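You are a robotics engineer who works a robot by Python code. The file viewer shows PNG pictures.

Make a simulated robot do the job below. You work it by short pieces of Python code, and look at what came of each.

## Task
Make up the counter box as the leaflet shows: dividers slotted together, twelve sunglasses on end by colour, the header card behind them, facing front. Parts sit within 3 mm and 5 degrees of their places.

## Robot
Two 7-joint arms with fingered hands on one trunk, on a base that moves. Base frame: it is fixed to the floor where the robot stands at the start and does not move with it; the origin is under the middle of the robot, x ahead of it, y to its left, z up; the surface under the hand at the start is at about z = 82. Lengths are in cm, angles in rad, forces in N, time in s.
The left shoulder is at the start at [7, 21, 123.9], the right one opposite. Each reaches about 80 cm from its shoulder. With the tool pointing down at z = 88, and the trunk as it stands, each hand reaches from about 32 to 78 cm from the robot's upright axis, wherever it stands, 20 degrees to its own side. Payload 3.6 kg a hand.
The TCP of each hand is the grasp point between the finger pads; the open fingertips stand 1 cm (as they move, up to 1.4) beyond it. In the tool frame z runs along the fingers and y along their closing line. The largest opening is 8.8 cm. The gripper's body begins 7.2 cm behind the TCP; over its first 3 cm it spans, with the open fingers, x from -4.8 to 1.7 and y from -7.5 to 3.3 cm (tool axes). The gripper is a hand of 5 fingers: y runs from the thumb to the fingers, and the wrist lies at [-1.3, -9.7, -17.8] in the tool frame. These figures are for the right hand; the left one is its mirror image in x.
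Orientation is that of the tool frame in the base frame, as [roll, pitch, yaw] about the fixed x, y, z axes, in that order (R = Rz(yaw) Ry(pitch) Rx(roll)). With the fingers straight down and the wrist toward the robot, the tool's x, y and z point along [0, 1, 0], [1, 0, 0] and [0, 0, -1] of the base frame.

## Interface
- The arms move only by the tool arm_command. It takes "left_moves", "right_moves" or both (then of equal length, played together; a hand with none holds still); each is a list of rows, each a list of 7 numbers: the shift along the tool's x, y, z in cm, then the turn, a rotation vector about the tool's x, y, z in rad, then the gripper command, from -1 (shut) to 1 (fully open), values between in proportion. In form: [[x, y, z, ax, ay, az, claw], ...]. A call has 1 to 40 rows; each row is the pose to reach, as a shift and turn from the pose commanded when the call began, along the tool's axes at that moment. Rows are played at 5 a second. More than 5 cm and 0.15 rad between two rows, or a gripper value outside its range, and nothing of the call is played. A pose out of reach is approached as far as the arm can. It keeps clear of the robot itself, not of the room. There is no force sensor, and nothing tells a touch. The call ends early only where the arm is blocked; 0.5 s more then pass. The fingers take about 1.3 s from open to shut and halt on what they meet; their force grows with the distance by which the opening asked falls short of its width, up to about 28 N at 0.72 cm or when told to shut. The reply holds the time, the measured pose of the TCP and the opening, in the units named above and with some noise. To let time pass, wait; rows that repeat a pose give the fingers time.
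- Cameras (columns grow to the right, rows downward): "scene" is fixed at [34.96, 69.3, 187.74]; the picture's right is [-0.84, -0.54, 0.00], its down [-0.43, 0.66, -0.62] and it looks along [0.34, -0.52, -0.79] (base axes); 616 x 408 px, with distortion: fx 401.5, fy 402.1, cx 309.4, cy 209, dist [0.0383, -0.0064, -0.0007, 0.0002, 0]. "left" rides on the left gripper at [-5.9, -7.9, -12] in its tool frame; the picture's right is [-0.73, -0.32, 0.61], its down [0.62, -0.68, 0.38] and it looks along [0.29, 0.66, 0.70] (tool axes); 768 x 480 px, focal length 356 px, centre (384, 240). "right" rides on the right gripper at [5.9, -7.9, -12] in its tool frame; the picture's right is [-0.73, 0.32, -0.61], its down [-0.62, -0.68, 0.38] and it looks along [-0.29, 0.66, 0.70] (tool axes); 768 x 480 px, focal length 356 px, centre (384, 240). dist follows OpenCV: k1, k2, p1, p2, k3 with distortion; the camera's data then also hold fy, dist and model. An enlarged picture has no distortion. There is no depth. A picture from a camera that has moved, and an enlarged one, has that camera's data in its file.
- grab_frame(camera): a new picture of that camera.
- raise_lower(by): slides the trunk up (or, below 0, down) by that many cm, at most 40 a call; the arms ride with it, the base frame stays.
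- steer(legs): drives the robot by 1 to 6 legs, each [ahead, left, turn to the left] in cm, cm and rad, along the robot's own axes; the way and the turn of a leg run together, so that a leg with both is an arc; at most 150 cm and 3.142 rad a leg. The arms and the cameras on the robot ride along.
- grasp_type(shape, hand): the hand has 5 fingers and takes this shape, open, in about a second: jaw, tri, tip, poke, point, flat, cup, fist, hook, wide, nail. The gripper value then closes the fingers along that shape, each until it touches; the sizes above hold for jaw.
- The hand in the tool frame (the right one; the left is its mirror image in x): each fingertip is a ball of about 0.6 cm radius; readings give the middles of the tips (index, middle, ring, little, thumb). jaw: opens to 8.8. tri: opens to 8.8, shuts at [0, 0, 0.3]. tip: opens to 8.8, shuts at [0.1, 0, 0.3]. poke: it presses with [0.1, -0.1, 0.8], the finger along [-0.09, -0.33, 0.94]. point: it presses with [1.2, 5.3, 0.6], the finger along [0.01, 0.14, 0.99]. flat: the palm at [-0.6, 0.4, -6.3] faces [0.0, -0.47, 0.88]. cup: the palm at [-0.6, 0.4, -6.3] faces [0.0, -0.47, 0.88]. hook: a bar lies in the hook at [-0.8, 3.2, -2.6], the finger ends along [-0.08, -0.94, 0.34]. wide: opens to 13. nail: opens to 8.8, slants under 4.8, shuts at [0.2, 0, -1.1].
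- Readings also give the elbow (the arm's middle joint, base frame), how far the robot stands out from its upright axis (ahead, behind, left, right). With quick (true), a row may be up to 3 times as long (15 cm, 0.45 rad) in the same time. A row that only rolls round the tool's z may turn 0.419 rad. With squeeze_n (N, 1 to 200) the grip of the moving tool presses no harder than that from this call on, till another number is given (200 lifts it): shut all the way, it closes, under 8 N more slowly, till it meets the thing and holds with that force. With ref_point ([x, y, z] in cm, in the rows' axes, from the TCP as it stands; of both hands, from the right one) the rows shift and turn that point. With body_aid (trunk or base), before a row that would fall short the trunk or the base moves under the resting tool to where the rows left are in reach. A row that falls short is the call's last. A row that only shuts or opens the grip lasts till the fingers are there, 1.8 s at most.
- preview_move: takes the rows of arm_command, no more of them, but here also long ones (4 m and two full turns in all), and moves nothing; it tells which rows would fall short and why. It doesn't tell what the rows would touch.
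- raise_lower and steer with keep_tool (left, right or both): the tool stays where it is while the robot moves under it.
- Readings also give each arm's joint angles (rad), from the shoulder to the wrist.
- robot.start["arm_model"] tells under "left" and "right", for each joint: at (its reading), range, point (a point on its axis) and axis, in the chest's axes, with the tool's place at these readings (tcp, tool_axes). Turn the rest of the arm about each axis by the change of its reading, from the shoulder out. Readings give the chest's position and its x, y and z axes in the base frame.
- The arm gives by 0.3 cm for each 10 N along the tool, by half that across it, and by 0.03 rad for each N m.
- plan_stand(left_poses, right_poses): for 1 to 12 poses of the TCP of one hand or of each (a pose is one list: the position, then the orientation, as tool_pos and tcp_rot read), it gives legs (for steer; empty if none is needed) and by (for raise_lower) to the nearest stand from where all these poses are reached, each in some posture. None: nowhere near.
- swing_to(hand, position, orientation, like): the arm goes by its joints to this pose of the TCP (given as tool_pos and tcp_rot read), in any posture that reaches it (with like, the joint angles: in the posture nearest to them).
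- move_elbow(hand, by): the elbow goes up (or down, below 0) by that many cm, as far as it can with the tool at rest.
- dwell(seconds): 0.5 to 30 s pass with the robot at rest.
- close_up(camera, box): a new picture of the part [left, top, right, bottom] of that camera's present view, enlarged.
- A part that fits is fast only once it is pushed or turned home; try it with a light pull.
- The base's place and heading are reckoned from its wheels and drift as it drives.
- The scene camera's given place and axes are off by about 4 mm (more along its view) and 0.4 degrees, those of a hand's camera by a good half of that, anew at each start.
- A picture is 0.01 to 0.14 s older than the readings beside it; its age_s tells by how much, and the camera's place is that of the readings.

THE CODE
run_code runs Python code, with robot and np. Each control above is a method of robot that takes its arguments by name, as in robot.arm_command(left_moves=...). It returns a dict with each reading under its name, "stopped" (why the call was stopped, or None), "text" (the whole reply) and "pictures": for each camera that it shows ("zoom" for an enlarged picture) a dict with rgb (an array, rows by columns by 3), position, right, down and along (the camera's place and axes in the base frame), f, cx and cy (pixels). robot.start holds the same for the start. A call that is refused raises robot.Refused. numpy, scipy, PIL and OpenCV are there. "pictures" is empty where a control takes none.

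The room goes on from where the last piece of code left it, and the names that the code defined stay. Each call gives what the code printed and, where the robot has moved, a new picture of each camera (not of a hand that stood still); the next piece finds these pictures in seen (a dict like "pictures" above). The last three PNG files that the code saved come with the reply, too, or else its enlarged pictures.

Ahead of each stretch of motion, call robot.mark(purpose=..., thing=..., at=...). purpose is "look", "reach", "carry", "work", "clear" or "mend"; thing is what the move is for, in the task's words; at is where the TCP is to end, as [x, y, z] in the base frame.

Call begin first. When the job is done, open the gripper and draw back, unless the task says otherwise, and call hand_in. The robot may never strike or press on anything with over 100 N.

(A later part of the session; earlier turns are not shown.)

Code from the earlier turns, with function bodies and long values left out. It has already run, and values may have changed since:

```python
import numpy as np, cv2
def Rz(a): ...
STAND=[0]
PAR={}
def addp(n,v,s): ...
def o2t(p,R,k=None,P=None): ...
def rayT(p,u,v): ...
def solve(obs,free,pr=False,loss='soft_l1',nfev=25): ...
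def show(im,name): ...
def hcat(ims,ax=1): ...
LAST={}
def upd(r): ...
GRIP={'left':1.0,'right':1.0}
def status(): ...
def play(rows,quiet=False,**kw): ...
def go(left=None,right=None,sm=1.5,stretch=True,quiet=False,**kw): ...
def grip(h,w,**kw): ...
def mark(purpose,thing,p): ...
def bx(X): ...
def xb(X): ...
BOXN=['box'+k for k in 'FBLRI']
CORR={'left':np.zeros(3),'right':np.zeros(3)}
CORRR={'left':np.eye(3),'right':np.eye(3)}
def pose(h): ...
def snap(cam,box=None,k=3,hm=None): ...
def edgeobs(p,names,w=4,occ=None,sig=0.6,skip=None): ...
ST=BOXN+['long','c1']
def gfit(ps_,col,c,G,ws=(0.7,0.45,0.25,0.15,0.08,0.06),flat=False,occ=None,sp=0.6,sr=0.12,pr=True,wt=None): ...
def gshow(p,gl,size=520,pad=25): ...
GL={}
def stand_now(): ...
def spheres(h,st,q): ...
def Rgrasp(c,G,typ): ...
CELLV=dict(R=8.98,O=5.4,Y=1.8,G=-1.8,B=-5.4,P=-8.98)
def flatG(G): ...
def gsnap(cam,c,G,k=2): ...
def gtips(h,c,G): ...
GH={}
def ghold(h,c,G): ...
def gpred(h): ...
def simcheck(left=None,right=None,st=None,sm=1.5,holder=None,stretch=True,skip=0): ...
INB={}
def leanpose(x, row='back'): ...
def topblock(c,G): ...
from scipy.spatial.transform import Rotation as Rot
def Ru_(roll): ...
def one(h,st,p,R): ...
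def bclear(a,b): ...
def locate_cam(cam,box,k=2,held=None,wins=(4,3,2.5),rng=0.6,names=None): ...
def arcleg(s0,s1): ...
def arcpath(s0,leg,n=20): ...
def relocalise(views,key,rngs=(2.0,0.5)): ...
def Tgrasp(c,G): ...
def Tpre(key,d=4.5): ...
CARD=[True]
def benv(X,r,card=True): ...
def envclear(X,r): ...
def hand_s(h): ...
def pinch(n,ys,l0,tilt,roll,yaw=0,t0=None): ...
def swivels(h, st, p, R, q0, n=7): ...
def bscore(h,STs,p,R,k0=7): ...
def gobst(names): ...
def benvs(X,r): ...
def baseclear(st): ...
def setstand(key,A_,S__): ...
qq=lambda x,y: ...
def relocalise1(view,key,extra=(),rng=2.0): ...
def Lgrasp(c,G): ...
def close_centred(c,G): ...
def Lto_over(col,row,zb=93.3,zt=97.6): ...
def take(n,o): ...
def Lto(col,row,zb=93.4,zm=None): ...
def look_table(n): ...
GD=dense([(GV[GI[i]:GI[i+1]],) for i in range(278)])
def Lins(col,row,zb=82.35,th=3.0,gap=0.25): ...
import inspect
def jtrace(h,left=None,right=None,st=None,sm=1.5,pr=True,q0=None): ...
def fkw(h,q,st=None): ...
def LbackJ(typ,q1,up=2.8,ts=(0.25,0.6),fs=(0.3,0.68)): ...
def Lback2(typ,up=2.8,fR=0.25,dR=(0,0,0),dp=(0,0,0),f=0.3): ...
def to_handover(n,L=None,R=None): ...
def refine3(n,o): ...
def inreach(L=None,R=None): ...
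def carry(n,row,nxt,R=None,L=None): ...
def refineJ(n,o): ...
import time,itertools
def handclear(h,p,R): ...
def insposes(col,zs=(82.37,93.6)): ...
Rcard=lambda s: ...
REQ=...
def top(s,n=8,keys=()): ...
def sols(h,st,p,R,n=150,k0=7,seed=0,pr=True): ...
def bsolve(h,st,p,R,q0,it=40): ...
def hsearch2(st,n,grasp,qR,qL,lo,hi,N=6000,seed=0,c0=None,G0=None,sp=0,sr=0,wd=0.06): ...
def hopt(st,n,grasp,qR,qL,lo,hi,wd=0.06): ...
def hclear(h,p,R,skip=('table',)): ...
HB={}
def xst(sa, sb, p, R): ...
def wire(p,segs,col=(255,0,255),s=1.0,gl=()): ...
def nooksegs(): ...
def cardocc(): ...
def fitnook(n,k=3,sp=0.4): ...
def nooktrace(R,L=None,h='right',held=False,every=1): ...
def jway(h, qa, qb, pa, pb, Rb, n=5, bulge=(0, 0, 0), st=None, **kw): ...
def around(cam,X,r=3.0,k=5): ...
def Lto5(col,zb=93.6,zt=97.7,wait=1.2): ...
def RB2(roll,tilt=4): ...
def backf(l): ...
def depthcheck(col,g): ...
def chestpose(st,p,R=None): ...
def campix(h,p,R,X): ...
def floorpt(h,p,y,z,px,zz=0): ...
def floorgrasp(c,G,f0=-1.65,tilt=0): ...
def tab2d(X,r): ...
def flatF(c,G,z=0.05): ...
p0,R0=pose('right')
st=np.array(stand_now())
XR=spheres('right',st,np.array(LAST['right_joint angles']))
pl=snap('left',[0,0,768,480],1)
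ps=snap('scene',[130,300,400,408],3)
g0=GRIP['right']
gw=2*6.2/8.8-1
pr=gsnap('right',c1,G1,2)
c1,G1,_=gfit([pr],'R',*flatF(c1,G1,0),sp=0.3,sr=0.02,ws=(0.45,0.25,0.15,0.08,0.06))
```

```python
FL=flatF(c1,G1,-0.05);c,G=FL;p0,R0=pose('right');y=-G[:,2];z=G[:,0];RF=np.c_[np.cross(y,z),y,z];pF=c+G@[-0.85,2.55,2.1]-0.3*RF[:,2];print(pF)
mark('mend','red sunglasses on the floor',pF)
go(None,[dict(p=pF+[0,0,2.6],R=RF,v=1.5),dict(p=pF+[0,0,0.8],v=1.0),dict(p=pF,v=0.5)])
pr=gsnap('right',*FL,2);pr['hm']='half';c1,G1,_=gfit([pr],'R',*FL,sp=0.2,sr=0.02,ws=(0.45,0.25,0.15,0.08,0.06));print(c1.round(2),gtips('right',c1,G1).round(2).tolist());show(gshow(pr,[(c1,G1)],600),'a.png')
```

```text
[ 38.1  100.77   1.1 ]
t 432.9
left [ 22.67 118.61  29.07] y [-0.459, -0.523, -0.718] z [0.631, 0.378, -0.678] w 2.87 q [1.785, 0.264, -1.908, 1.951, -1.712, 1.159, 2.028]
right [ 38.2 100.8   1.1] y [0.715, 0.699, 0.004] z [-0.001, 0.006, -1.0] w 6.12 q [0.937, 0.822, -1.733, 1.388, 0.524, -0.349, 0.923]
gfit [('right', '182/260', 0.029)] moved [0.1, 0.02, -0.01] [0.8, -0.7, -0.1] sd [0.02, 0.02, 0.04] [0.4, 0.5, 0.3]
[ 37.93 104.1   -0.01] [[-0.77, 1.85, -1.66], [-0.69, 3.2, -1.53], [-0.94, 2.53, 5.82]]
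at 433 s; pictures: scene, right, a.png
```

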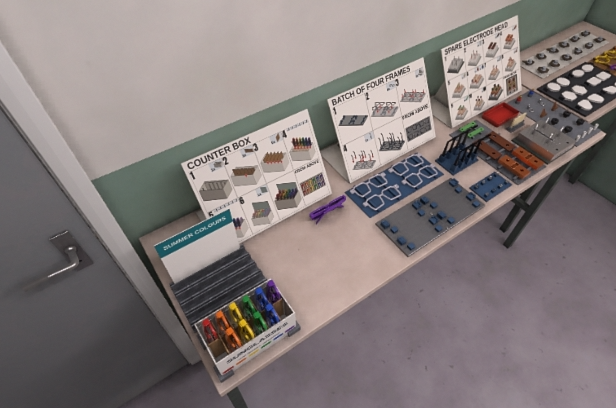

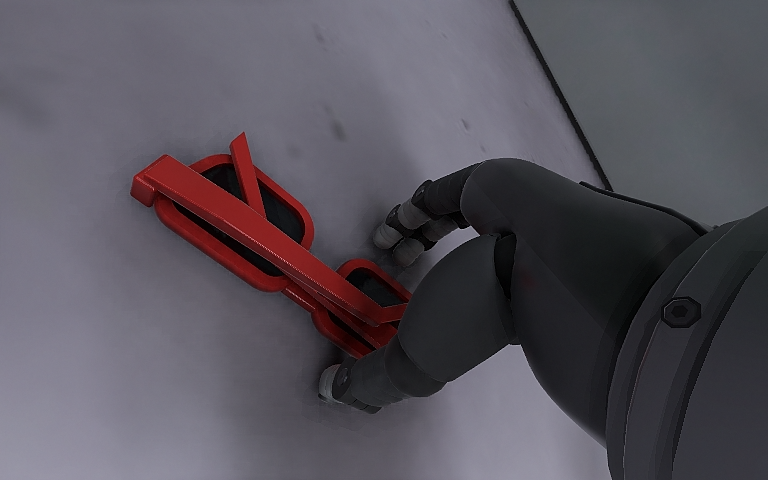

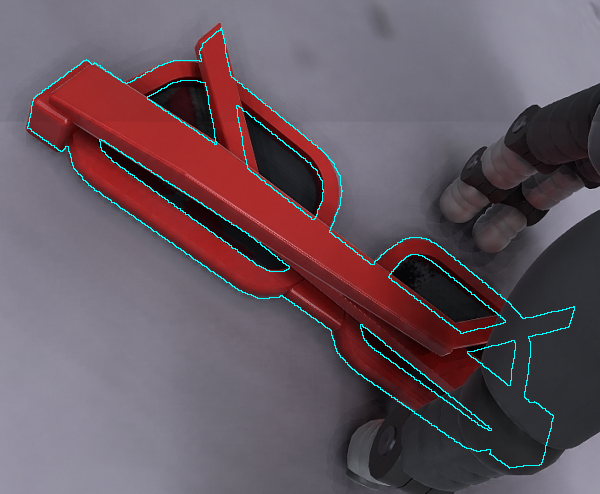

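```python
grip('right',0,squeeze_n=10,quiet=True);print(LAST['right_width'],LAST['right_fingertips'])
pr=gsnap('right',c1,G1,2);pr['hm']='half';c1,G1,_=gfit([pr],'R',c1,G1,sp=0.2,sr=0.05,ws=(0.45,0.25,0.15,0.08,0.06));print(gtips('right',c1,G1).round(2).tolist());ghold('right',c1,G1)
if 3.2<LAST['right_width']<4.8:
    p0,R0=pose('right');go(None,[dict(p=p0+[0,0,3],v=0.9)]);c,G=gpred('right')
    pr=gsnap('right',c,G,2);pr['hm']='half';c1,G1,_=gfit([pr],'R',c,G,sp=0.3,sr=0.08,ws=(0.45,0.25,0.15,0.08,0.06));print(gtips('right',c1,G1).round(2).tolist(),LAST['right_width']);ghold('right',c1,G1)
show(gshow(pr,[(c1,G1)],600),'a.png')
```

```text
3.69 [[0.63, 2.31, 0.32], [-0.71, 2.25, 0.29], [-2.1, -0.67, -4.92], [-3.0, -0.75, -5.36], [0.08, -2.56, 0.23]]
gfit [('right', '180/260', 0.029)] moved [-0.15, -0.15, 0.03] [0.6, -0.4, 0.4] sd [0.02, 0.02, 0.04] [0.5, 0.5, 0.4]
[[-0.78, 1.95, -0.42], [-0.81, 3.29, -0.35], [-1.01, 2.48, 4.45]]
t 436.2
left [ 22.67 118.6   29.06] y [-0.459, -0.523, -0.718] z [0.631, 0.378, -0.678] w 2.87 q [1.785, 0.264, -1.908, 1.951, -1.712, 1.159, 2.028]
right [ 38.   100.7    4.13] y [0.715, 0.699, 0.004] z [0.0, 0.005, -1.0] w 3.48 q [0.995, 0.881, -1.742, 1.499, 0.567, -0.41, 0.899]
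gfit [('right', '193/260', 0.029)] moved [-0.05, -0.02, -0.15] [-0.7, -1.2, -0.4] sd [0.02, 0.02, 0.03] [0.4, 0.5, 0.3]
[[-0.82, 1.94, -0.36], [-0.75, 3.33, -0.42], [-1.23, 2.53, 4.47]] 3.48
at 436 s; pictures: scene, right, a.png
```

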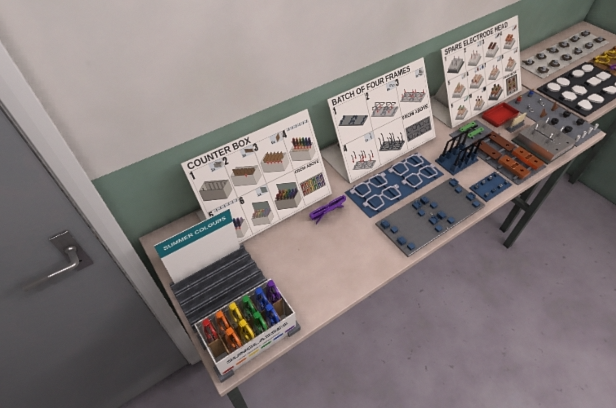

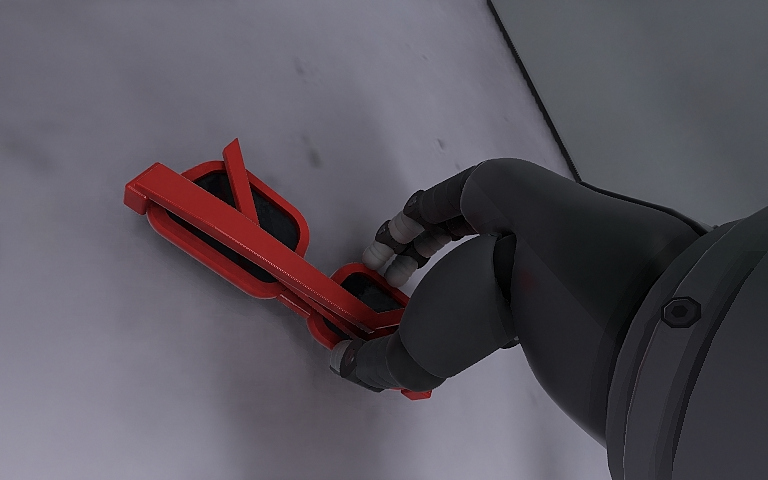

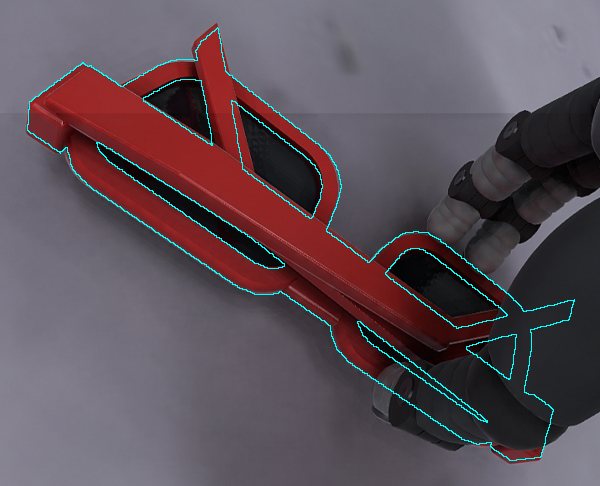

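```python
mark('mend','red sunglasses (lifted from the floor)',pose('right')[0]+[0,0,22])
pa_=snap('right',[100,110,460,420],2);GH0=(GH['right'][0].copy(),GH['right'][1].copy())
p0,R0=pose('right');st=np.array(stand_now());pC=p0+[0,0,22]+Rz(st[2])@[-4,0,0]
R=[dict(p=pC,v=3.2)];Qs=jtrace('right',None,R,pr=False);print(Qs[-1].round(2),tab2d(*spheres('right',st,Qs[-1])));s=simcheck(None,R);inreach(None,R);go(None,R)
c,G=gpred('right');pr=gsnap('right',c,G,2);pr['hm']='half';c1,G1,_=gfit([pr],'R',c,G,sp=0.3,sr=0.08,ws=(0.45,0.25,0.15,0.08,0.06));print(gtips('right',c1,G1).round(2).tolist(),LAST['right_width'],LAST['right_fingertips'])
pb_=snap('right',[100,110,460,420],2);d=np.abs(pa_['rgb'].astype(int)-pb_['rgb']).astype(np.uint8);show(hcat([((pa_['rgb'].astype(int)+pb_['rgb'])//2).astype(np.uint8),d*2]),'a.png')
```

```text
[ 1.01  1.22 -1.22  2.12  0.97 -0.96  0.61] 8.463705057996695
sim min [Lmarg Lenv Rmarg Renv self g-hand g-env] [ 0.25 45.39  0.39 31.11 11.77] at [0 0 8 8 5] of 9
t 438.5
left [ 22.67 118.6   29.06] y [-0.459, -0.523, -0.718] z [0.631, 0.378, -0.678] w 2.87 q [1.789, 0.265, -1.904, 1.953, -1.707, 1.161, 2.026]
right [34.34 99.15 26.22] y [0.712, 0.702, 0.002] z [-0.002, 0.004, -1.0] w 3.5 q [1.463, 1.251, -1.714, 2.135, 0.997, -0.843, 0.712]
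gfit [('right', '168/260', 0.03)] moved [0.02, -0.09, -0.0] [-0.5, -0.1, 1.2] sd [0.02, 0.02, 0.04] [0.5, 0.6, 0.4]
[[-0.82, 1.93, -0.37], [-0.74, 3.32, -0.4], [-1.12, 2.57, 4.52]] 3.5 [[0.64, 2.19, 0.36], [-0.75, 2.25, 0.39], [-2.04, -0.28, -5.51], [-3.12, -0.53, -6.0], [-0.09, -2.69, 0.18]]
at 439 s; pictures: scene, right, a.png
```

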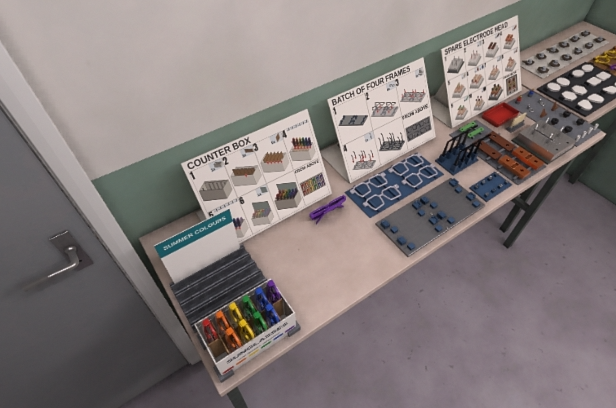

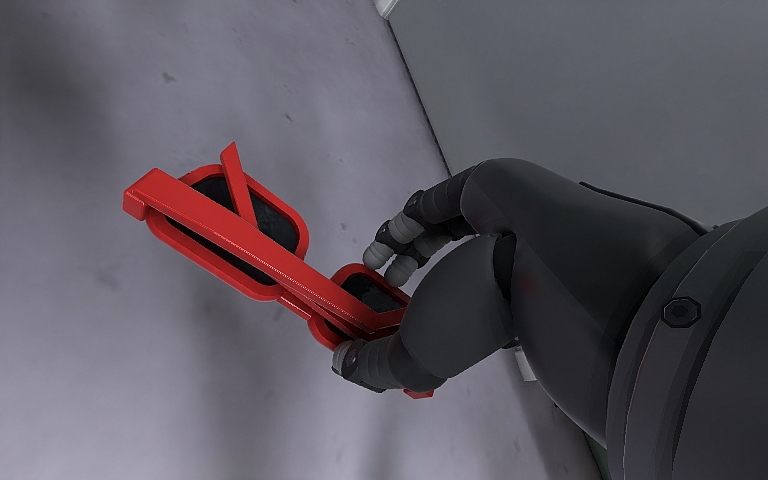

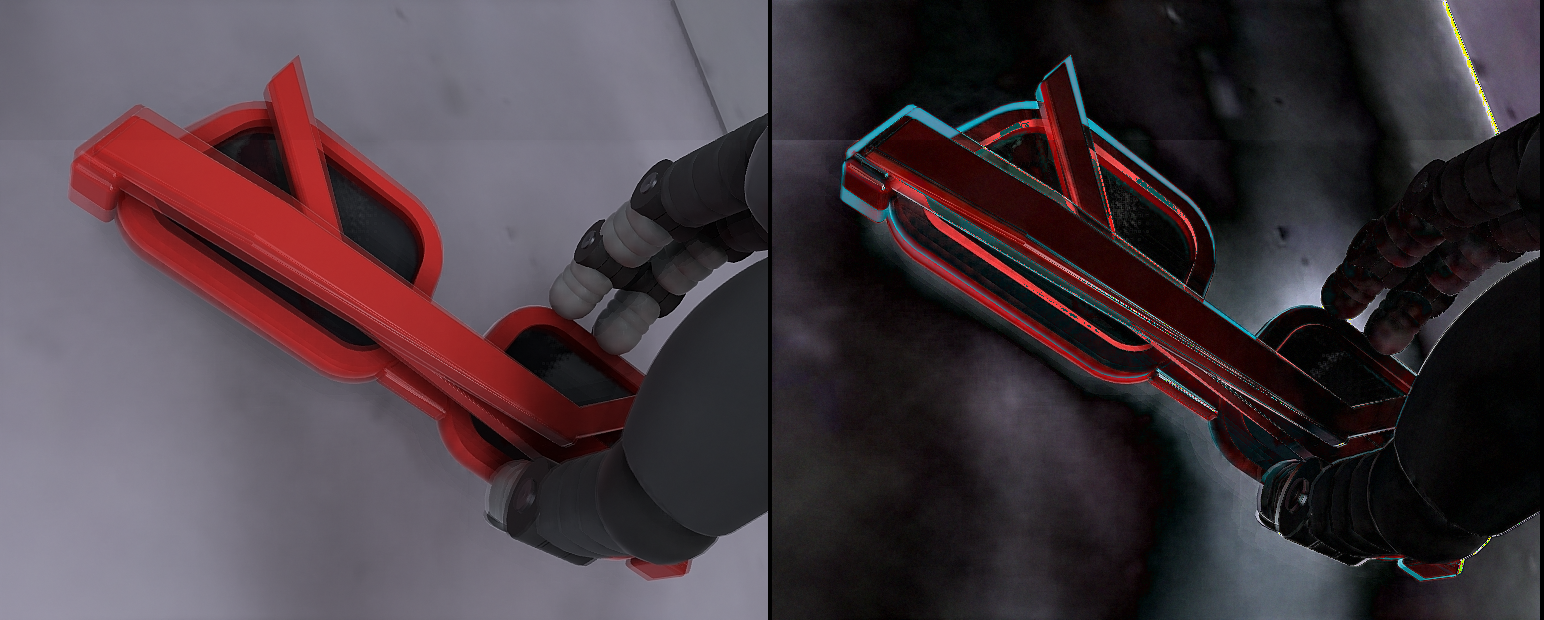

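```python
ghold('right',c1,G1);r=robot.dwell(seconds=3);upd(r)
c,G=gpred('right');pr=gsnap('right',c,G,2);pr['hm']='half';c1,G1,_=gfit([pr],'R',c,G,sp=0.3,sr=0.08,ws=(0.25,0.15,0.08,0.06));print(gtips('right',c1,G1).round(2).tolist(),LAST['right_width'],LAST['right_fingertips'])
pc_=snap('right',[100,110,460,420],2);d=np.abs(pc_['rgb'].astype(int)-pb_['rgb']).astype(np.uint8);show(hcat([((pc_['rgb'].astype(int)+pb_['rgb'])//2).astype(np.uint8),d*2]),'a.png')
```

```text
gfit [('right', '177/260', 0.029)] moved [-0.03, 0.06, 0.0] [-2.9, 0.7, -1.0] sd [0.02, 0.02, 0.03] [0.5, 0.5, 0.4]
[[-0.9, 1.94, -0.38], [-0.79, 3.33, -0.44], [-0.85, 2.58, 4.43]] 3.46 [[0.64, 2.19, 0.36], [-0.75, 2.25, 0.39], [-2.04, -0.28, -5.51], [-3.12, -0.53, -6.0], [-0.01, -2.62, 0.3]]
at 442 s; pictures: scene, a.png
```

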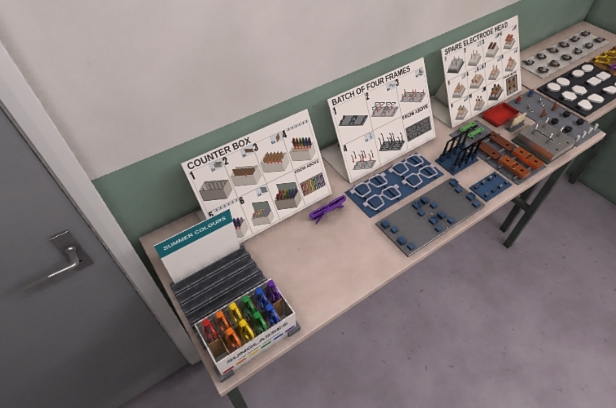

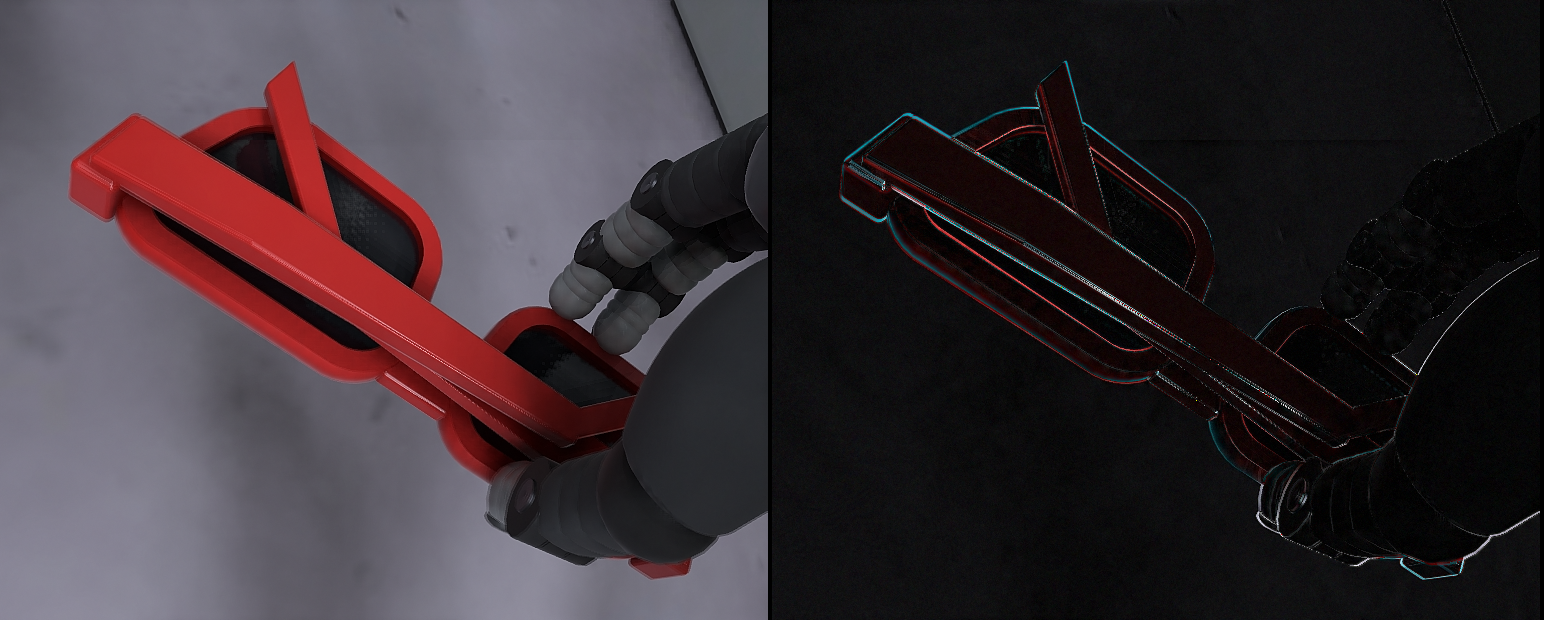

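```python
ghold('right',c1,G1)
STs=np.array([s for s in itertools.product(np.arange(2,20,2.),np.arange(43,68,3.),np.arange(0,41,5.),(132,136)) if baseclear(np.array(s))>4]);print(len(STs))
SC={}
for k in('insR','insP','P2A','P2F','cardl+1','cardr+1'):
    h,ps=REQ[k];CARD[0]=not k.startswith('card');SC[k]=np.min([bscore(h,STs,*p)[0] for p in ps],0)
CARD[0]=True;K_=list(SC)
def top(s,n=8,keys=()):
    for i in np.argsort(-s)[:n]: print(STs[i],round(s[i],2),round(baseclear(STs[i]),1),{k:round(float(SC[k][i]),2) for k in keys})
for ck in('cardl+1','cardr+1'):
    print(ck);top(np.min([SC['insR'],SC['insP'],np.maximum(SC['P2A'],SC['P2F']),SC[ck]],0),8,K_)
```

```text
1166
cardl+1
[ 14.  43.  30. 132.] 0.4 9.9 {'insR': 0.41, 'insP': 0.5, 'P2A': 0.61, 'P2F': 0.04, 'cardl+1': 0.4, 'cardr+1': 0.17}
[ 12.  43.  25. 132.] 0.4 12.8 {'insR': 0.4, 'insP': 0.5, 'P2A': 0.62, 'P2F': -9.0, 'cardl+1': 0.41, 'cardr+1': 0.18}
[ 10.  46.  20. 132.] 0.4 13.2 {'insR': 0.42, 'insP': 0.5, 'P2A': 0.71, 'P2F': -9.0, 'cardl+1': 0.4, 'cardr+1': 0.2}
[ 12.  49.  25. 132.] 0.4 11.4 {'insR': 0.46, 'insP': 0.5, 'P2A': 0.78, 'P2F': -9.0, 'cardl+1': 0.4, 'cardr+1': 0.2}
[ 10.  49.  20. 132.] 0.4 12.1 {'insR': 0.45, 'insP': 0.5, 'P2A': 0.78, 'P2F': -9.0, 'cardl+1': 0.4, 'cardr+1': 0.21}
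[ 12.  43.  25. 136.] 0.4 12.8 {'insR': 0.44, 'insP': 0.5, 'P2A': 0.68, 'P2F': -9.0, 'cardl+1': 0.4, 'cardr+1': 0.15}
[  8.  46.  15. 132.] 0.4 13.5 {'insR': 0.4, 'insP': 0.5, 'P2A': 0.72, 'P2F': -9.0, 'cardl+1': 0.4, 'cardr+1': -0.14}
[ 12.  46.  25. 132.] 0.4 12.7 {'insR': 0.43, 'insP': 0.5, 'P2A': 0.7, 'P2F': -9.0, 'cardl+1': 0.4, 'cardr+1': 0.19}
cardr+1
[  6.  64.   0. 132.] 0.31 9.0 {'insR': 0.35, 'insP': 0.53, 'P2A': 0.31, 'P2F': -9.0, 'cardl+1': 0.28, 'cardr+1': 0.31}
[  6.  61.   5. 132.] 0.29 10.1 {'insR': 0.43, 'insP': 0.53, 'P2A': 0.53, 'P2F': -9.0, 'cardl+1': 0.31, 'cardr+1': 0.29}
[  6.  64.   5. 132.] 0.28 9.9 {'insR': 0.43, 'insP': 0.54, 'P2A': 0.45, 'P2F': -9.0, 'cardl+1': 0.32, 'cardr+1': 0.28}
[  4.  61.  10. 132.] 0.28 12.9 {'insR': 0.49, 'insP': 0.51, 'P2A': 0.49, 'P2F': -9.0, 'cardl+1': 0.03, 'cardr+1': 0.28}
[  8.  67.   0. 132.] 0.28 7.0 {'insR': 0.28, 'insP': 0.52, 'P2A': 0.38, 'P2F': -9.0, 'cardl+1': 0.27, 'cardr+1': 0.29}
[  8.  64.   0. 132.] 0.28 7.0 {'insR': 0.28, 'insP': 0.46, 'P2A': 0.48, 'P2F': -9.0, 'cardl+1': 0.25, 'cardr+1': 0.29}
[  4.  55.  15. 132.] 0.28 15.0 {'insR': 0.47, 'insP': 0.5, 'P2A': 0.71, 'P2F': -9.0, 'cardl+1': -9.0, 'cardr+1': 0.28}
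[  2.  58.  15. 132.] 0.27 16.2 {'insR': 0.48, 'insP': 0.5, 'P2A': 0.52, 'P2F': -9.0, 'cardl+1': -9.0, 'cardr+1': 0.27}
at 442 s; pictures: none, as the robot has not moved
```

```python
S6=np.array([6,59,10,132.]);print(baseclear(S6))
c,G=gpred('right');GL['R1']=(c,G)
def hsearch3(st,pr,Rr,qR,qL,lo,hi,N=6000,seed=0,c0=None,G0=None,sp=0,sr=0,wd=0.05):
    rng=np.random.default_rng(seed);pl,Rl=Lgrasp(np.zeros(3),np.eye(3))
    if c0 is None: C=rng.uniform(lo,hi,(N,3));Gs=Rot.random(N,random_state=seed).as_matrix()
    else: C=np.clip(c0+rng.normal(0,sp,(N,3)),lo,hi);Gs=Rot.from_rotvec(rng.normal(0,sr,(N,3))).as_matrix()@G0
    k=(Gs[:,2,1]<0.3)&((Gs@Rr)[:,2,2]<0.2);C=C[k];Gs=Gs[k]
    QR,eR,mR,XR,rR=bsolve('right',st,C+Gs@pr,Gs@Rr,qR);k=(eR<0.1)&(mR>0.15);C,Gs,QR,mR,XR=C[k],Gs[k],QR[k],mR[k],XR[k]
    QL,eL,mL,XL,rL=bsolve('left',st,C+Gs@pl,Gs@Rl,qL);Q2,e2,m2,X2,_=bsolve('left',st,C+Gs@(pl-4.5*Rl[:,2]),Gs@Rl,QL,it=20)
    env=np.minimum(benv(XR,rR),benv(XL,rL));slf=(np.linalg.norm(XR[:,:,None]-XL[:,None],axis=-1)-rR[:,None]-rL[None]).min((1,2))
    dist=np.linalg.norm(QR-qR,axis=1)+np.linalg.norm(QL-qL,axis=1)
    s=np.where((eL<0.1)&(e2<0.1),np.min([mR,mL,m2,env/14,slf/7,np.full(len(C),0.42)],0)-wd*dist,-9)
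    return [(s[i],C[i],Gs[i],QR[i],QL[i],mR[i],min(mL[i],m2[i]),env[i],slf[i]) for i in np.argsort(-s)[:6]]
def hopt3(st,pr,Rr,qR,qL,lo,hi,wd=0.05):
    b=hsearch3(st,pr,Rr,qR,qL,lo,hi,N=20000,wd=wd)[0]
    for sp,sr in((3,.25),(1.5,.12),(0.8,.06)):
        b2=hsearch3(st,pr,Rr,qR,qL,lo,hi,N=1500,c0=b[1],G0=b[2],sp=sp,sr=sr,wd=wd)[0]
        if b2[0]>b[0]: b=b2
    print('s %.2f'%b[0],'c',b[1].round(1),'f',b[2][:,0].round(2),'l',b[2][:,1].round(2),'\n  qR',b[3].round(2).tolist(),'qL',b[4].round(2).tolist(),'m %.2f %.2f env %.1f self %.1f'%b[5:]);return b
Rr=GH['right'][1].T;pr_=-Rr@GH['right'][0];qLn=np.array(LAST['left_joint angles']);qRn=np.array(LAST['right_joint angles'])
HB['R6']=hopt3(S6,pr_,Rr,qRn,qLn,[48,38,97],[62,54,108])
pP,RP_=Rgrasp(GL['P2'][0],flatG(GL['P2'][1]),'A');so=sols('right',S6,pP,RP_);
for k in('insR','insP'):
    for p in REQ[k][1]: print(k);sols('left',S6,*p)
```

```text
11.318274039943844
s 0.33 c [ 57.6  45.8 105.9] f [-0.05  0.07 -1.  ] l [ 0.44 -0.89 -0.08] 
  qR [1.45, 1.3, -1.7, 2.09, 1.13, -0.77, 0.72] qL [1.57, 0.24, -2.01, 1.86, -2.38, 0.42, 0.88] m 0.42 0.47 env 7.6 self 11.6
   [0.79, 0.95, -1.29, 1.12, 0.91, -0.47, 0.62] m 0.67 env 19.0 elbow [ 35.  19. 119.]
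   [0.49, 0.82, -0.66, 1.12, 0.79, -0.66, 0.31] m 0.67 env 18.0 elbow [ 32.  21. 113.]
   [1.0, 0.96, -1.66, 1.12, -2.21, 0.37, -2.34] m 0.65 env 19.5 elbow [ 37.  19. 121.]
   [1.17, 0.94, -1.97, 1.12, 0.9, -0.28, 1.01] m 0.60 env 19.9 elbow [ 38.  20. 123.]
   [0.35, 0.56, -0.12, 1.12, 0.58, -0.84, -0.01] m 0.57 env 17.0 elbow [ 31.  26. 109.]
   [0.44, 0.18, 0.52, 1.12, 0.22, -1.0, -0.49] m 0.41 env 16.5 elbow [ 32.  35. 106.]
   [1.27, -0.03, 2.16, 1.12, 2.47, 0.77, 1.49] m 0.37 env 19.6 elbow [ 45.  43. 121.]
   [1.25, -0.04, 2.11, 1.12, -0.65, -0.78, -1.62] m 0.36 env 19.5 elbow [ 45.  43. 121.]
   [0.37, 0.32, 0.28, 1.12, -2.78, 0.96, 2.84] m 0.08 env 16.5 elbow [ 31.  31. 106.]
insR
   [1.24, 0.85, -1.74, 1.83, 1.75, -0.73, -0.96] m 0.68 env 19.8 elbow [ 26. 105. 124.]
   [1.28, 0.84, -1.79, 1.84, -1.37, 0.71, 2.17] m 0.68 env 19.9 elbow [ 26. 105. 125.]
insR
   [1.5, 0.92, -1.71, 1.99, -1.27, 0.88, 2.32] m 0.52 env 28.4 elbow [ 25. 107. 130.]
   [1.77, 0.87, -2.05, 1.99, 2.05, -0.71, -0.92] m 0.52 env 29.2 elbow [ 26. 106. 135.]
   [1.24, 0.92, -1.4, 1.99, 1.75, -1.04, -0.78] m 0.38 env 27.7 elbow [ 25. 107. 126.]
   [-1.05, 2.47, 0.66, 1.99, -0.58, 0.47, 1.84] m 0.10 env 30.2 elbow [ 28. 102. 142.]
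   [-1.1, 2.42, 0.73, 1.99, 2.43, -0.51, -1.2] m 0.05 env 30.0 elbow [ 28. 103. 141.]
insP
   [1.34, 0.35, -1.9, 1.75, 1.44, -0.59, -0.34] m 0.67 env 14.5 elbow [ 36.  94. 125.]
   [0.89, 0.37, -1.35, 1.75, 1.19, -1.02, -0.5] m 0.39 env 12.7 elbow [ 31.  93. 114.]
   [0.89, 0.37, -1.35, 1.75, -1.95, 1.02, 2.64] m 0.36 env 12.7 elbow [ 31.  93. 114.]
   [1.39, 0.33, -1.96, 1.75, -1.67, 0.53, 2.81] m 0.19 env 14.7 elbow [ 36.  93. 126.]
   [1.73, 0.1, -2.39, 1.75, -1.12, 0.12, 2.59] m 0.18 env 16.5 elbow [ 39.  87. 135.]
   [1.75, 0.09, -2.41, 1.75, 2.15, -0.1, -0.67] m 0.16 env 16.5 elbow [ 39.  87. 135.]
   [1.77, 0.05, -2.45, 1.75, -0.58, 0.07, 2.1] m 0.12 env 16.7 elbow [ 39.  86. 136.]
   [1.81, 0.01, -2.5, 1.75, 0.33, 0.06, 1.23] m 0.07 env 16.9 elbow [ 39.  85. 137.]
   [1.82, -0.01, -2.52, 1.75, -2.4, -0.08, -2.29] m 0.04 env 17.0 elbow [ 39.  84. 137.]
insP
   [1.67, 0.37, -1.91, 1.91, 1.69, -0.61, -0.28] m 0.61 env 25.3 elbow [ 37.  94. 134.]
   [1.95, 0.23, -2.22, 1.91, -1.05, 0.31, 2.64] m 0.34 env 26.8 elbow [ 37.  90. 142.]
   [1.16, 0.4, -1.35, 1.91, 1.37, -1.11, -0.31] m 0.31 env 22.6 elbow [ 34.  95. 121.]
   [2.07, 0.13, -2.36, 1.91, -0.48, 0.2, 2.17] m 0.20 env 27.4 elbow [ 36.  87. 145.]
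   [1.1, 0.38, -1.28, 1.91, -1.81, 1.17, 2.82] m 0.18 env 22.1 elbow [ 34.  94. 120.]
   [2.19, -0.03, -2.52, 1.91, -2.46, -0.22, -2.01] m 0.05 env 28.1 elbow [ 35.  83. 148.]
at 442 s; pictures: none, as the robot has not moved
```

```python
S6=np.array([5,57,17,132.]);print(baseclear(S6));CARD[0]=False;print({k:np.min([bscore(REQ[k][0],S6[None],*p)[0] for p in REQ[k][1]]).round(2) for k in SC});CARD[0]=True
qLi=np.array([1.6,0.5,-1.8,1.95,-1.4,0.85,2.2])
HB['R6']=hopt3(S6,pr_,Rr,qRn,qLi,[48,38,98],[62,54,108],wd=0.06)
cP,GP=GL['P2'][0],flatG(GL['P2'][1]);qP=sols('right',S6,pP,RP_,pr=False);qP=min(qP,key=lambda s_:np.abs(s_[0]-[1,0.96,-1.6,1.1,0.9,-0.4,0.8]).sum())[0];print(qP.round(2))
HB['P6']=hopt3(S6,GP.T@(pP-cP),GP.T@RP_,np.array([1.3,1.3,-1.6,1.9,1.8,-1.1,2.4]),qLi,[48,38,98],[62,54,108],wd=0.06)
```

```text
13.792152508002943
{'insR': np.float64(0.48), 'insP': np.float64(0.5), 'P2A': np.float64(0.76), 'P2F': np.float64(-9.0), 'cardl+1': np.float64(-9.0), 'cardr+1': np.float64(0.25)}
s 0.30 c [50.3 47.4 99.6] f [-0.36 -0.05 -0.93] l [ 0.52 -0.84 -0.16] 
  qR [1.4, 1.31, -1.79, 2.09, 1.33, -0.89, 0.63] qL [1.49, 0.21, -2.08, 1.91, -2.27, 0.33, 1.01] m 0.42 0.46 env 6.3 self 11.6
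[ 0.99  1.09 -1.71  1.21  0.78 -0.35  1.05]
s 0.33 c [50.3 54.  98. ] f [-0.6  -0.24 -0.76] l [ 0.8  -0.24 -0.55] 
  qR [1.25, 1.19, -1.77, 1.82, 2.18, -0.91, 2.54] qL [1.55, 0.02, -1.91, 1.9, -2.07, 0.94, 1.78] m 0.46 0.42 env 7.7 self 4.7
at 442 s; pictures: none, as the robot has not moved
```

```python
st=np.array(stand_now());print(tab2d(*spheres('right',st,qRn)),tab2d(*spheres('left',st,qLn)))
mark('carry','red sunglasses (back up to the table)',xst(st,S6,*pose('right'))[0])
for k in range(2):
    r=robot.raise_lower(by=40);upd(r);print(r['stopped'],LAST['chest position'],LAST['right_width'])
    if r['stopped']: break
c,G=gpred('right');pr=gsnap('right',c,G,2);pr['hm']='half';c1,G1,_=gfit([pr],'R',c,G,sp=0.3,sr=0.08,ws=(0.25,0.15,0.08,0.06));print(gtips('right',c1,G1).round(2).tolist());ghold('right',c1,G1)
S7=np.array(stand_now());S6[3]=S7[3];leg=arcleg(S7,S6);print(leg);qRn=np.array(LAST['right_joint angles']);qLn=np.array(LAST['left_joint angles'])
for st_ in arcpath(S7,leg,10): print(st_.round(1),round(baseclear(st_),1),round(envclear(*spheres('left',st_,qLn)),1),round(envclear(*spheres('right',st_,qRn)),1))
```

```text
8.355869667750152 35.075405874714065
None [20.36, 100.96, 91.9] 3.46
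None [20.3, 101.02, 132.01] 3.46
gfit [('right', '177/260', 0.026)] moved [-0.04, -0.06, 0.06] [0.8, -0.4, 0.5] sd [0.02, 0.01, 0.03] [0.4, 0.4, 0.2]
[[-0.87, 1.89, -0.47], [-0.69, 3.33, -0.48], [-0.88, 2.63, 4.4]]
[6.84544930171503, -51.126663664697276, -0.09757052223528749]
[-16.2  98.3  22.  132. ] 25.2 38.7 21.0
[-13.6  93.8  21.5 132. ] 22.2 34.0 17.8
[-11.2  89.3  20.9 132. ] 19.8 29.5 14.2
[ -8.7  84.7  20.4 132. ] 17.7 25.0 12.1
[ -6.3  80.2  19.8 132. ] 16.9 20.9 11.3
[ -4.   75.6  19.2 132. ] 16.4 17.6 11.3
[ -1.7  71.   18.7 132. ] 15.8 15.3 11.4
[  0.6  66.3  18.1 132. ] 15.2 12.9 11.8
[  2.8  61.7  17.6 132. ] 14.5 11.9 12.6
[  5.  57.  17. 132.] 13.8 11.2 15.0
at 453 s; pictures: scene, right, left, 1469_zoom.png, 1470_zoom.png, 1471_zoom.png
```

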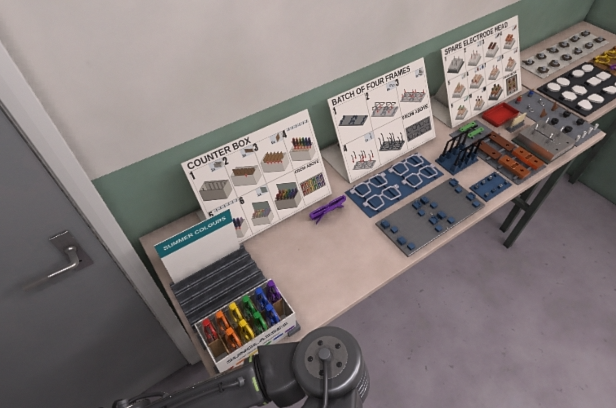

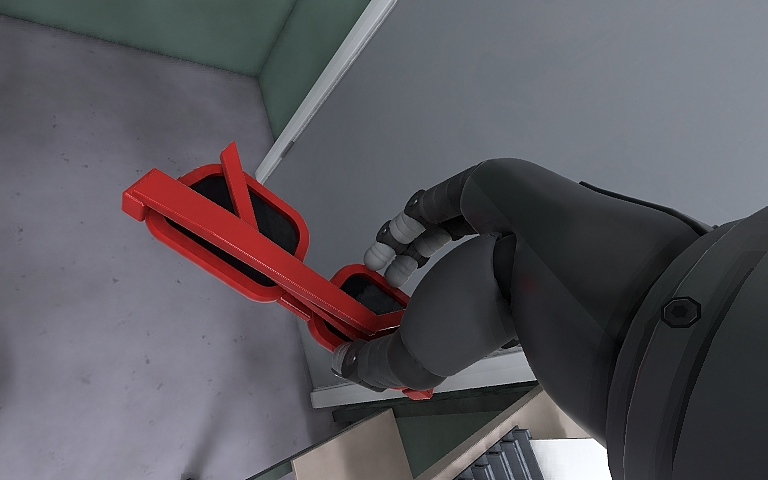

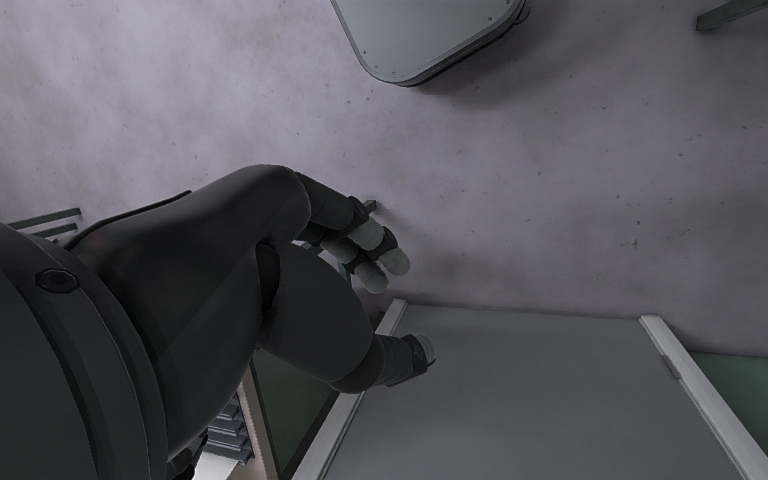

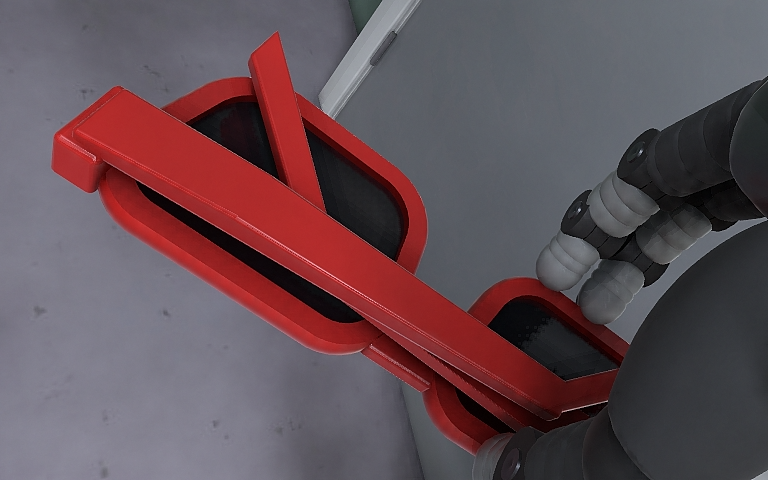

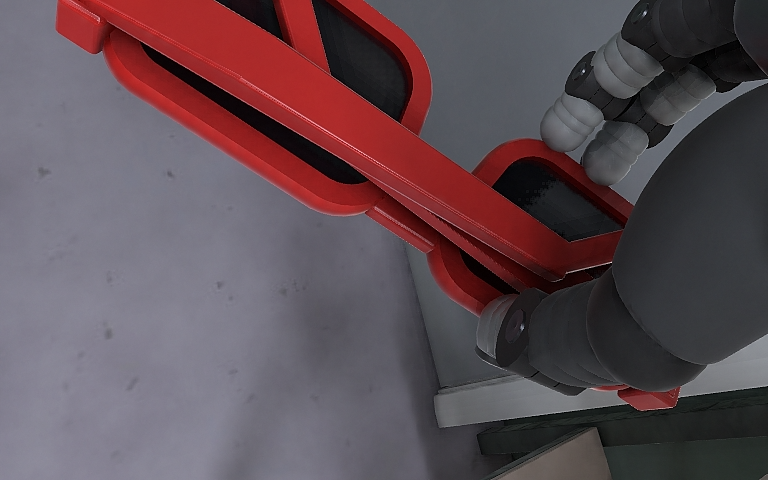

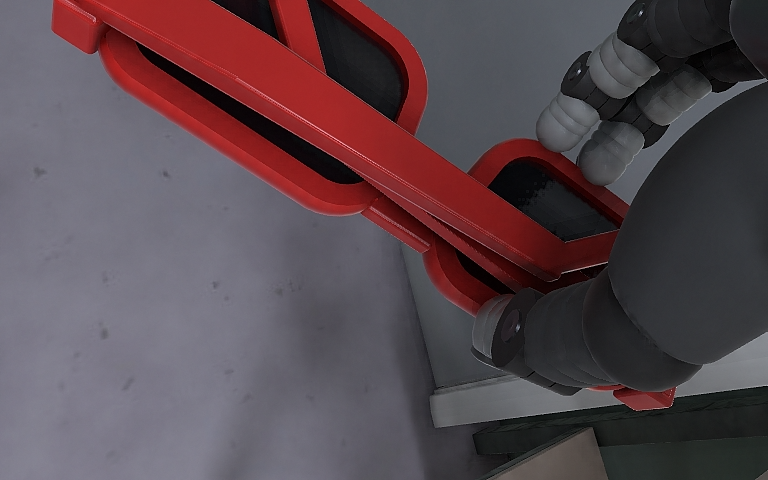

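```python
r=robot.steer(legs=[leg]);print(r['stopped'],LAST['right_width']);upd(r)
addp('st7',PAR['st6'].copy(),np.array([3,3,.04]));STAND[0]=7
for h in('left','right'): CORR[h][:]=0;CORRR[h]=np.eye(3)
print(np.round(stand_now(),2));status()
corners=xb(np.array([[-6,-11,92.5],[-6,11,92.5],[6,11,92.5],[6,-11,92.5]]))
for h in('left','right'): print(h,campix(h,*pose(h),corners).tolist())
```

```text
None 3.46
[  5.18  57.05  17.3  132.07]
left [ 47.78  68.98 108.96] y [-0.504, -0.48, -0.718] z [0.663, 0.319, -0.678] w 2.87 q [1.782, 0.267, -1.908, 1.958, -1.717, 1.159, 2.033]
right [ 57.64  48.5  106.31] y [0.775, 0.632, 0.003] z [0.001, 0.003, -1.0] w 3.41 q [1.468, 1.253, -1.728, 2.136, 0.986, -0.834, 0.719]
left [[305.0, 162.0], [574.0, 117.0], [576.0, 271.0], [333.0, 280.0]]
right [[-133.0, 306.0], [-174.0, -66.0], [98.0, 3.0], [171.0, 257.0]]
at 457 s; pictures: scene, right, left
```

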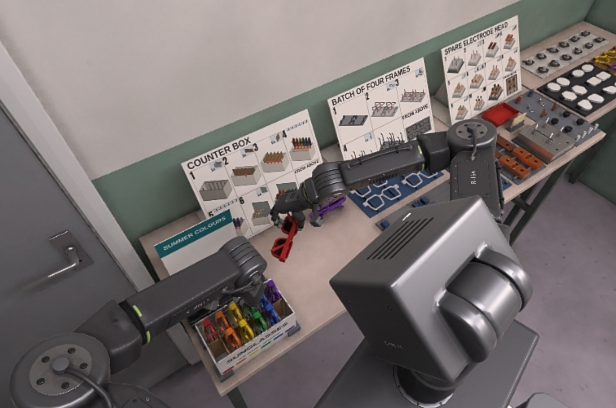

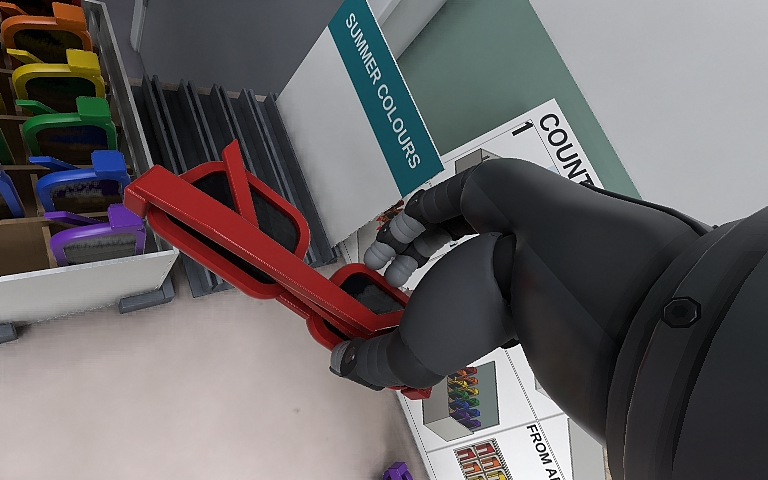

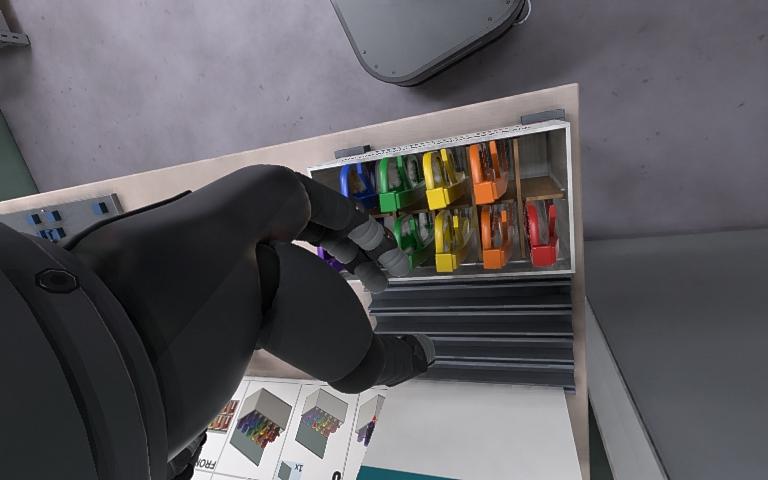

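```python
im=relocalise1(('left',[290,100,600,300],4),'st7');print(np.round(stand_now(),2));show(im,'a.png')
pT_=snap('left',[320,110,590,290],5);show(pT_['rgb'],'b.png')
```

```text
coarse [3473.7   -0.1    0. ]
st7 [0.7616, -0.0061, -0.039] 15 rms 0.51
[  4.74  57.6   16.66 132.07]
at 457 s; pictures: a.png, b.png
```

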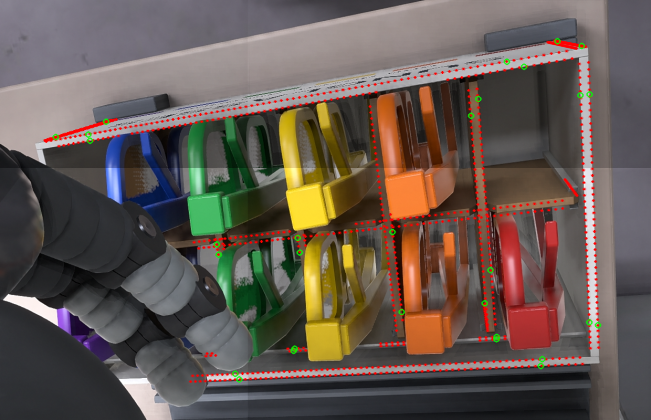

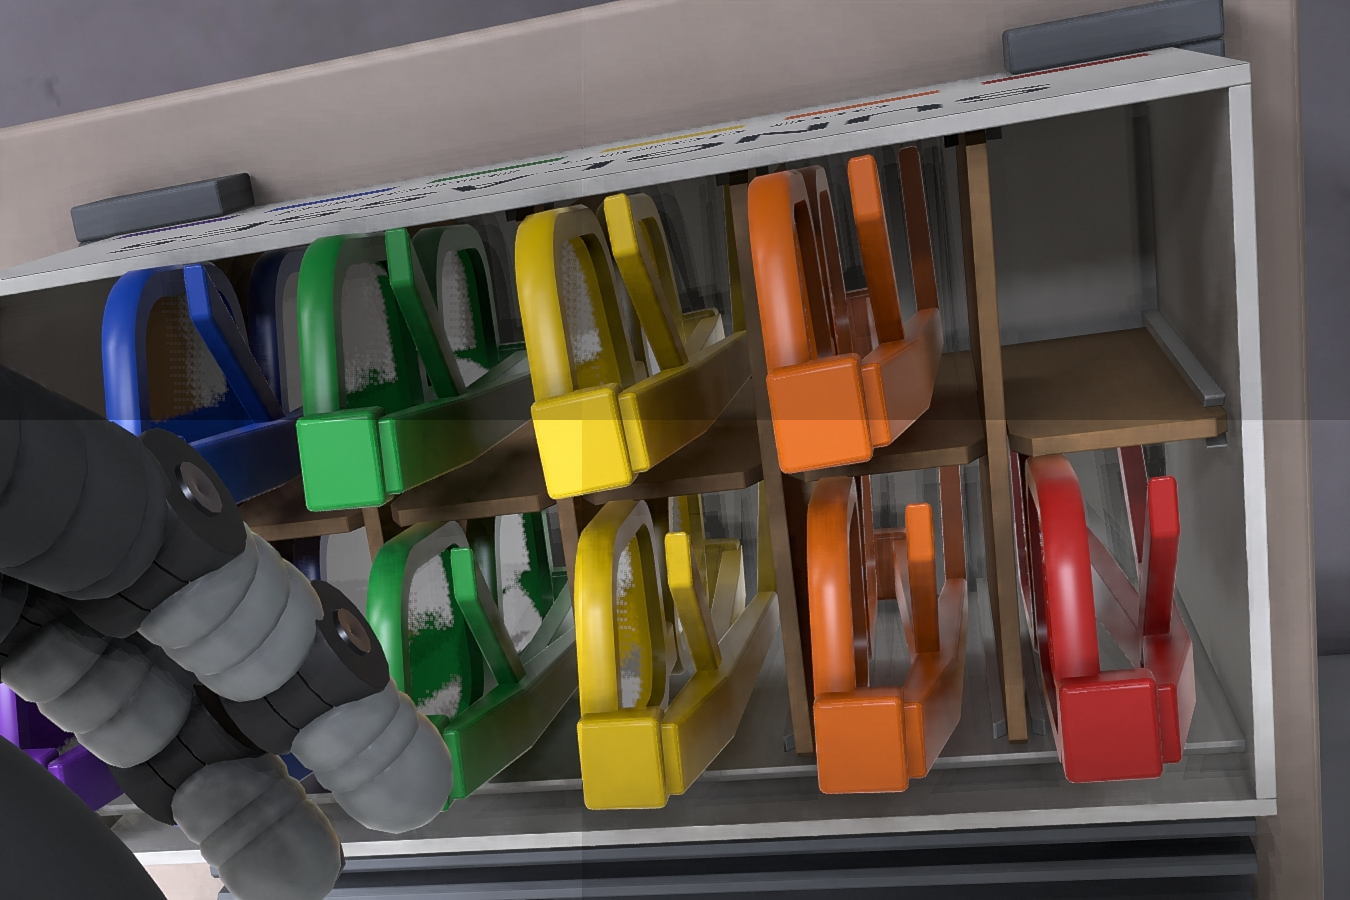

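```python
def hp(p,q,z):
    o_,r_=rayT(p,q[0],q[1]);r_=np.ravel(r_);return o_+r_*(z-o_[2])/r_[2]
pT_['hm']='half'
occ=list(ST)+['g%d'%k_ for k_ in range(len(INB))]
for w in(6,4,3):
    Es=edgeobs(pT_,BOXN+ST[6:],w,occ=occ,sig=.8,skip=lambda n,ax,s1,s2:(ax==2 or s2<0));Es=[o_ if o_[2].info[0].startswith('box') else o_[:4]+(o_[4]*2.5,) for o_ in Es];rr=solve(Es,[pT_['pid']])
print(len(Es),np.sqrt(np.mean(rr**2)))
BL={'G1':[(298,422),(378,408),(386,503),(306,512)],'Y2':[(531,403),(616,386),(633,482),(552,499)],'O1':[(767,374),(858,355),(873,458),(782,473)],'Y1':[(578,714),(662,709),(668,805),(585,810)],'O2':[(815,697),(902,688),(908,788),(820,794)],'R2':[(1060,680),(1153,672),(1162,775),(1066,782)]}
for n,qs in BL.items():
    X_=bx(np.array([hp(pT_,q,96.42) for q in qs]));c_=X_.mean(0);e1=(X_[2]+X_[3]-X_[0]-X_[1])/2;e2=(X_[1]+X_[2]-X_[0]-X_[3])/2
    print(n,'u %.2f dv %.2f'%(c_[0],c_[1]-CELLV[n[0]]),'size',np.linalg.norm(e1).round(2),np.linalg.norm(e2).round(2),'yaw',np.degrees(np.arctan2(e1[1],e1[0])).round(1),np.degrees(np.arctan2(-e2[0],e2[1])).round(1))
for th in(0,2,3,4,5,6): c,G=leanpose([0,th,0,0],'front');c2,G2=leanpose([0,th,0,0],'back');print(th,topblock(c,G).round(2),bx(c+G@[-1.165,0,2.1]).round(2),topblock(c2,G2).round(2),bx(c2+G2@[-1.165,0,2.1]).round(2))
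```

```text
13 0.4366344981343322
G1 u -2.56 dv -0.56 size 1.46 1.32 yaw -5.9 1.0
Y2 u -2.39 dv -0.41 size 1.47 1.26 yaw 2.8 4.6
O1 u -2.36 dv -0.62 size 1.47 1.26 yaw 2.2 3.8
Y1 u 2.68 dv -0.51 size 1.62 1.31 yaw -4.3 -0.1
O2 u 2.63 dv -0.53 size 1.58 1.26 yaw -2.6 1.5
R2 u 2.64 dv -0.69 size 1.57 1.24 yaw 0.4 1.2
0 [-2.25 -0.55 96.39] [-3.42 -0.   89.37] [ 3.15 -0.54 96.39] [ 1.98  0.   89.37]
2 [-2.42 -0.55 96.41] [-3.35 -0.   89.35] [ 2.98 -0.54 96.41] [ 2.05 -0.   89.35]
3 [-2.51 -0.55 96.41] [-3.31 -0.   89.34] [ 2.89 -0.55 96.41] [ 2.09 -0.   89.34]
4 [-2.6  -0.55 96.4 ] [-3.28 -0.   89.32] [ 2.8  -0.55 96.4 ] [ 2.12 -0.   89.32]
5 [-2.69 -0.55 96.4 ] [-3.24  0.   89.3 ] [ 2.71 -0.54 96.4 ] [ 2.16  0.   89.3 ]
6 [-2.78 -0.54 96.39] [-3.21 -0.   89.28] [ 2.62 -0.54 96.39] [ 2.19  0.   89.28]
at 457 s; pictures: none, as the robot has not moved
```

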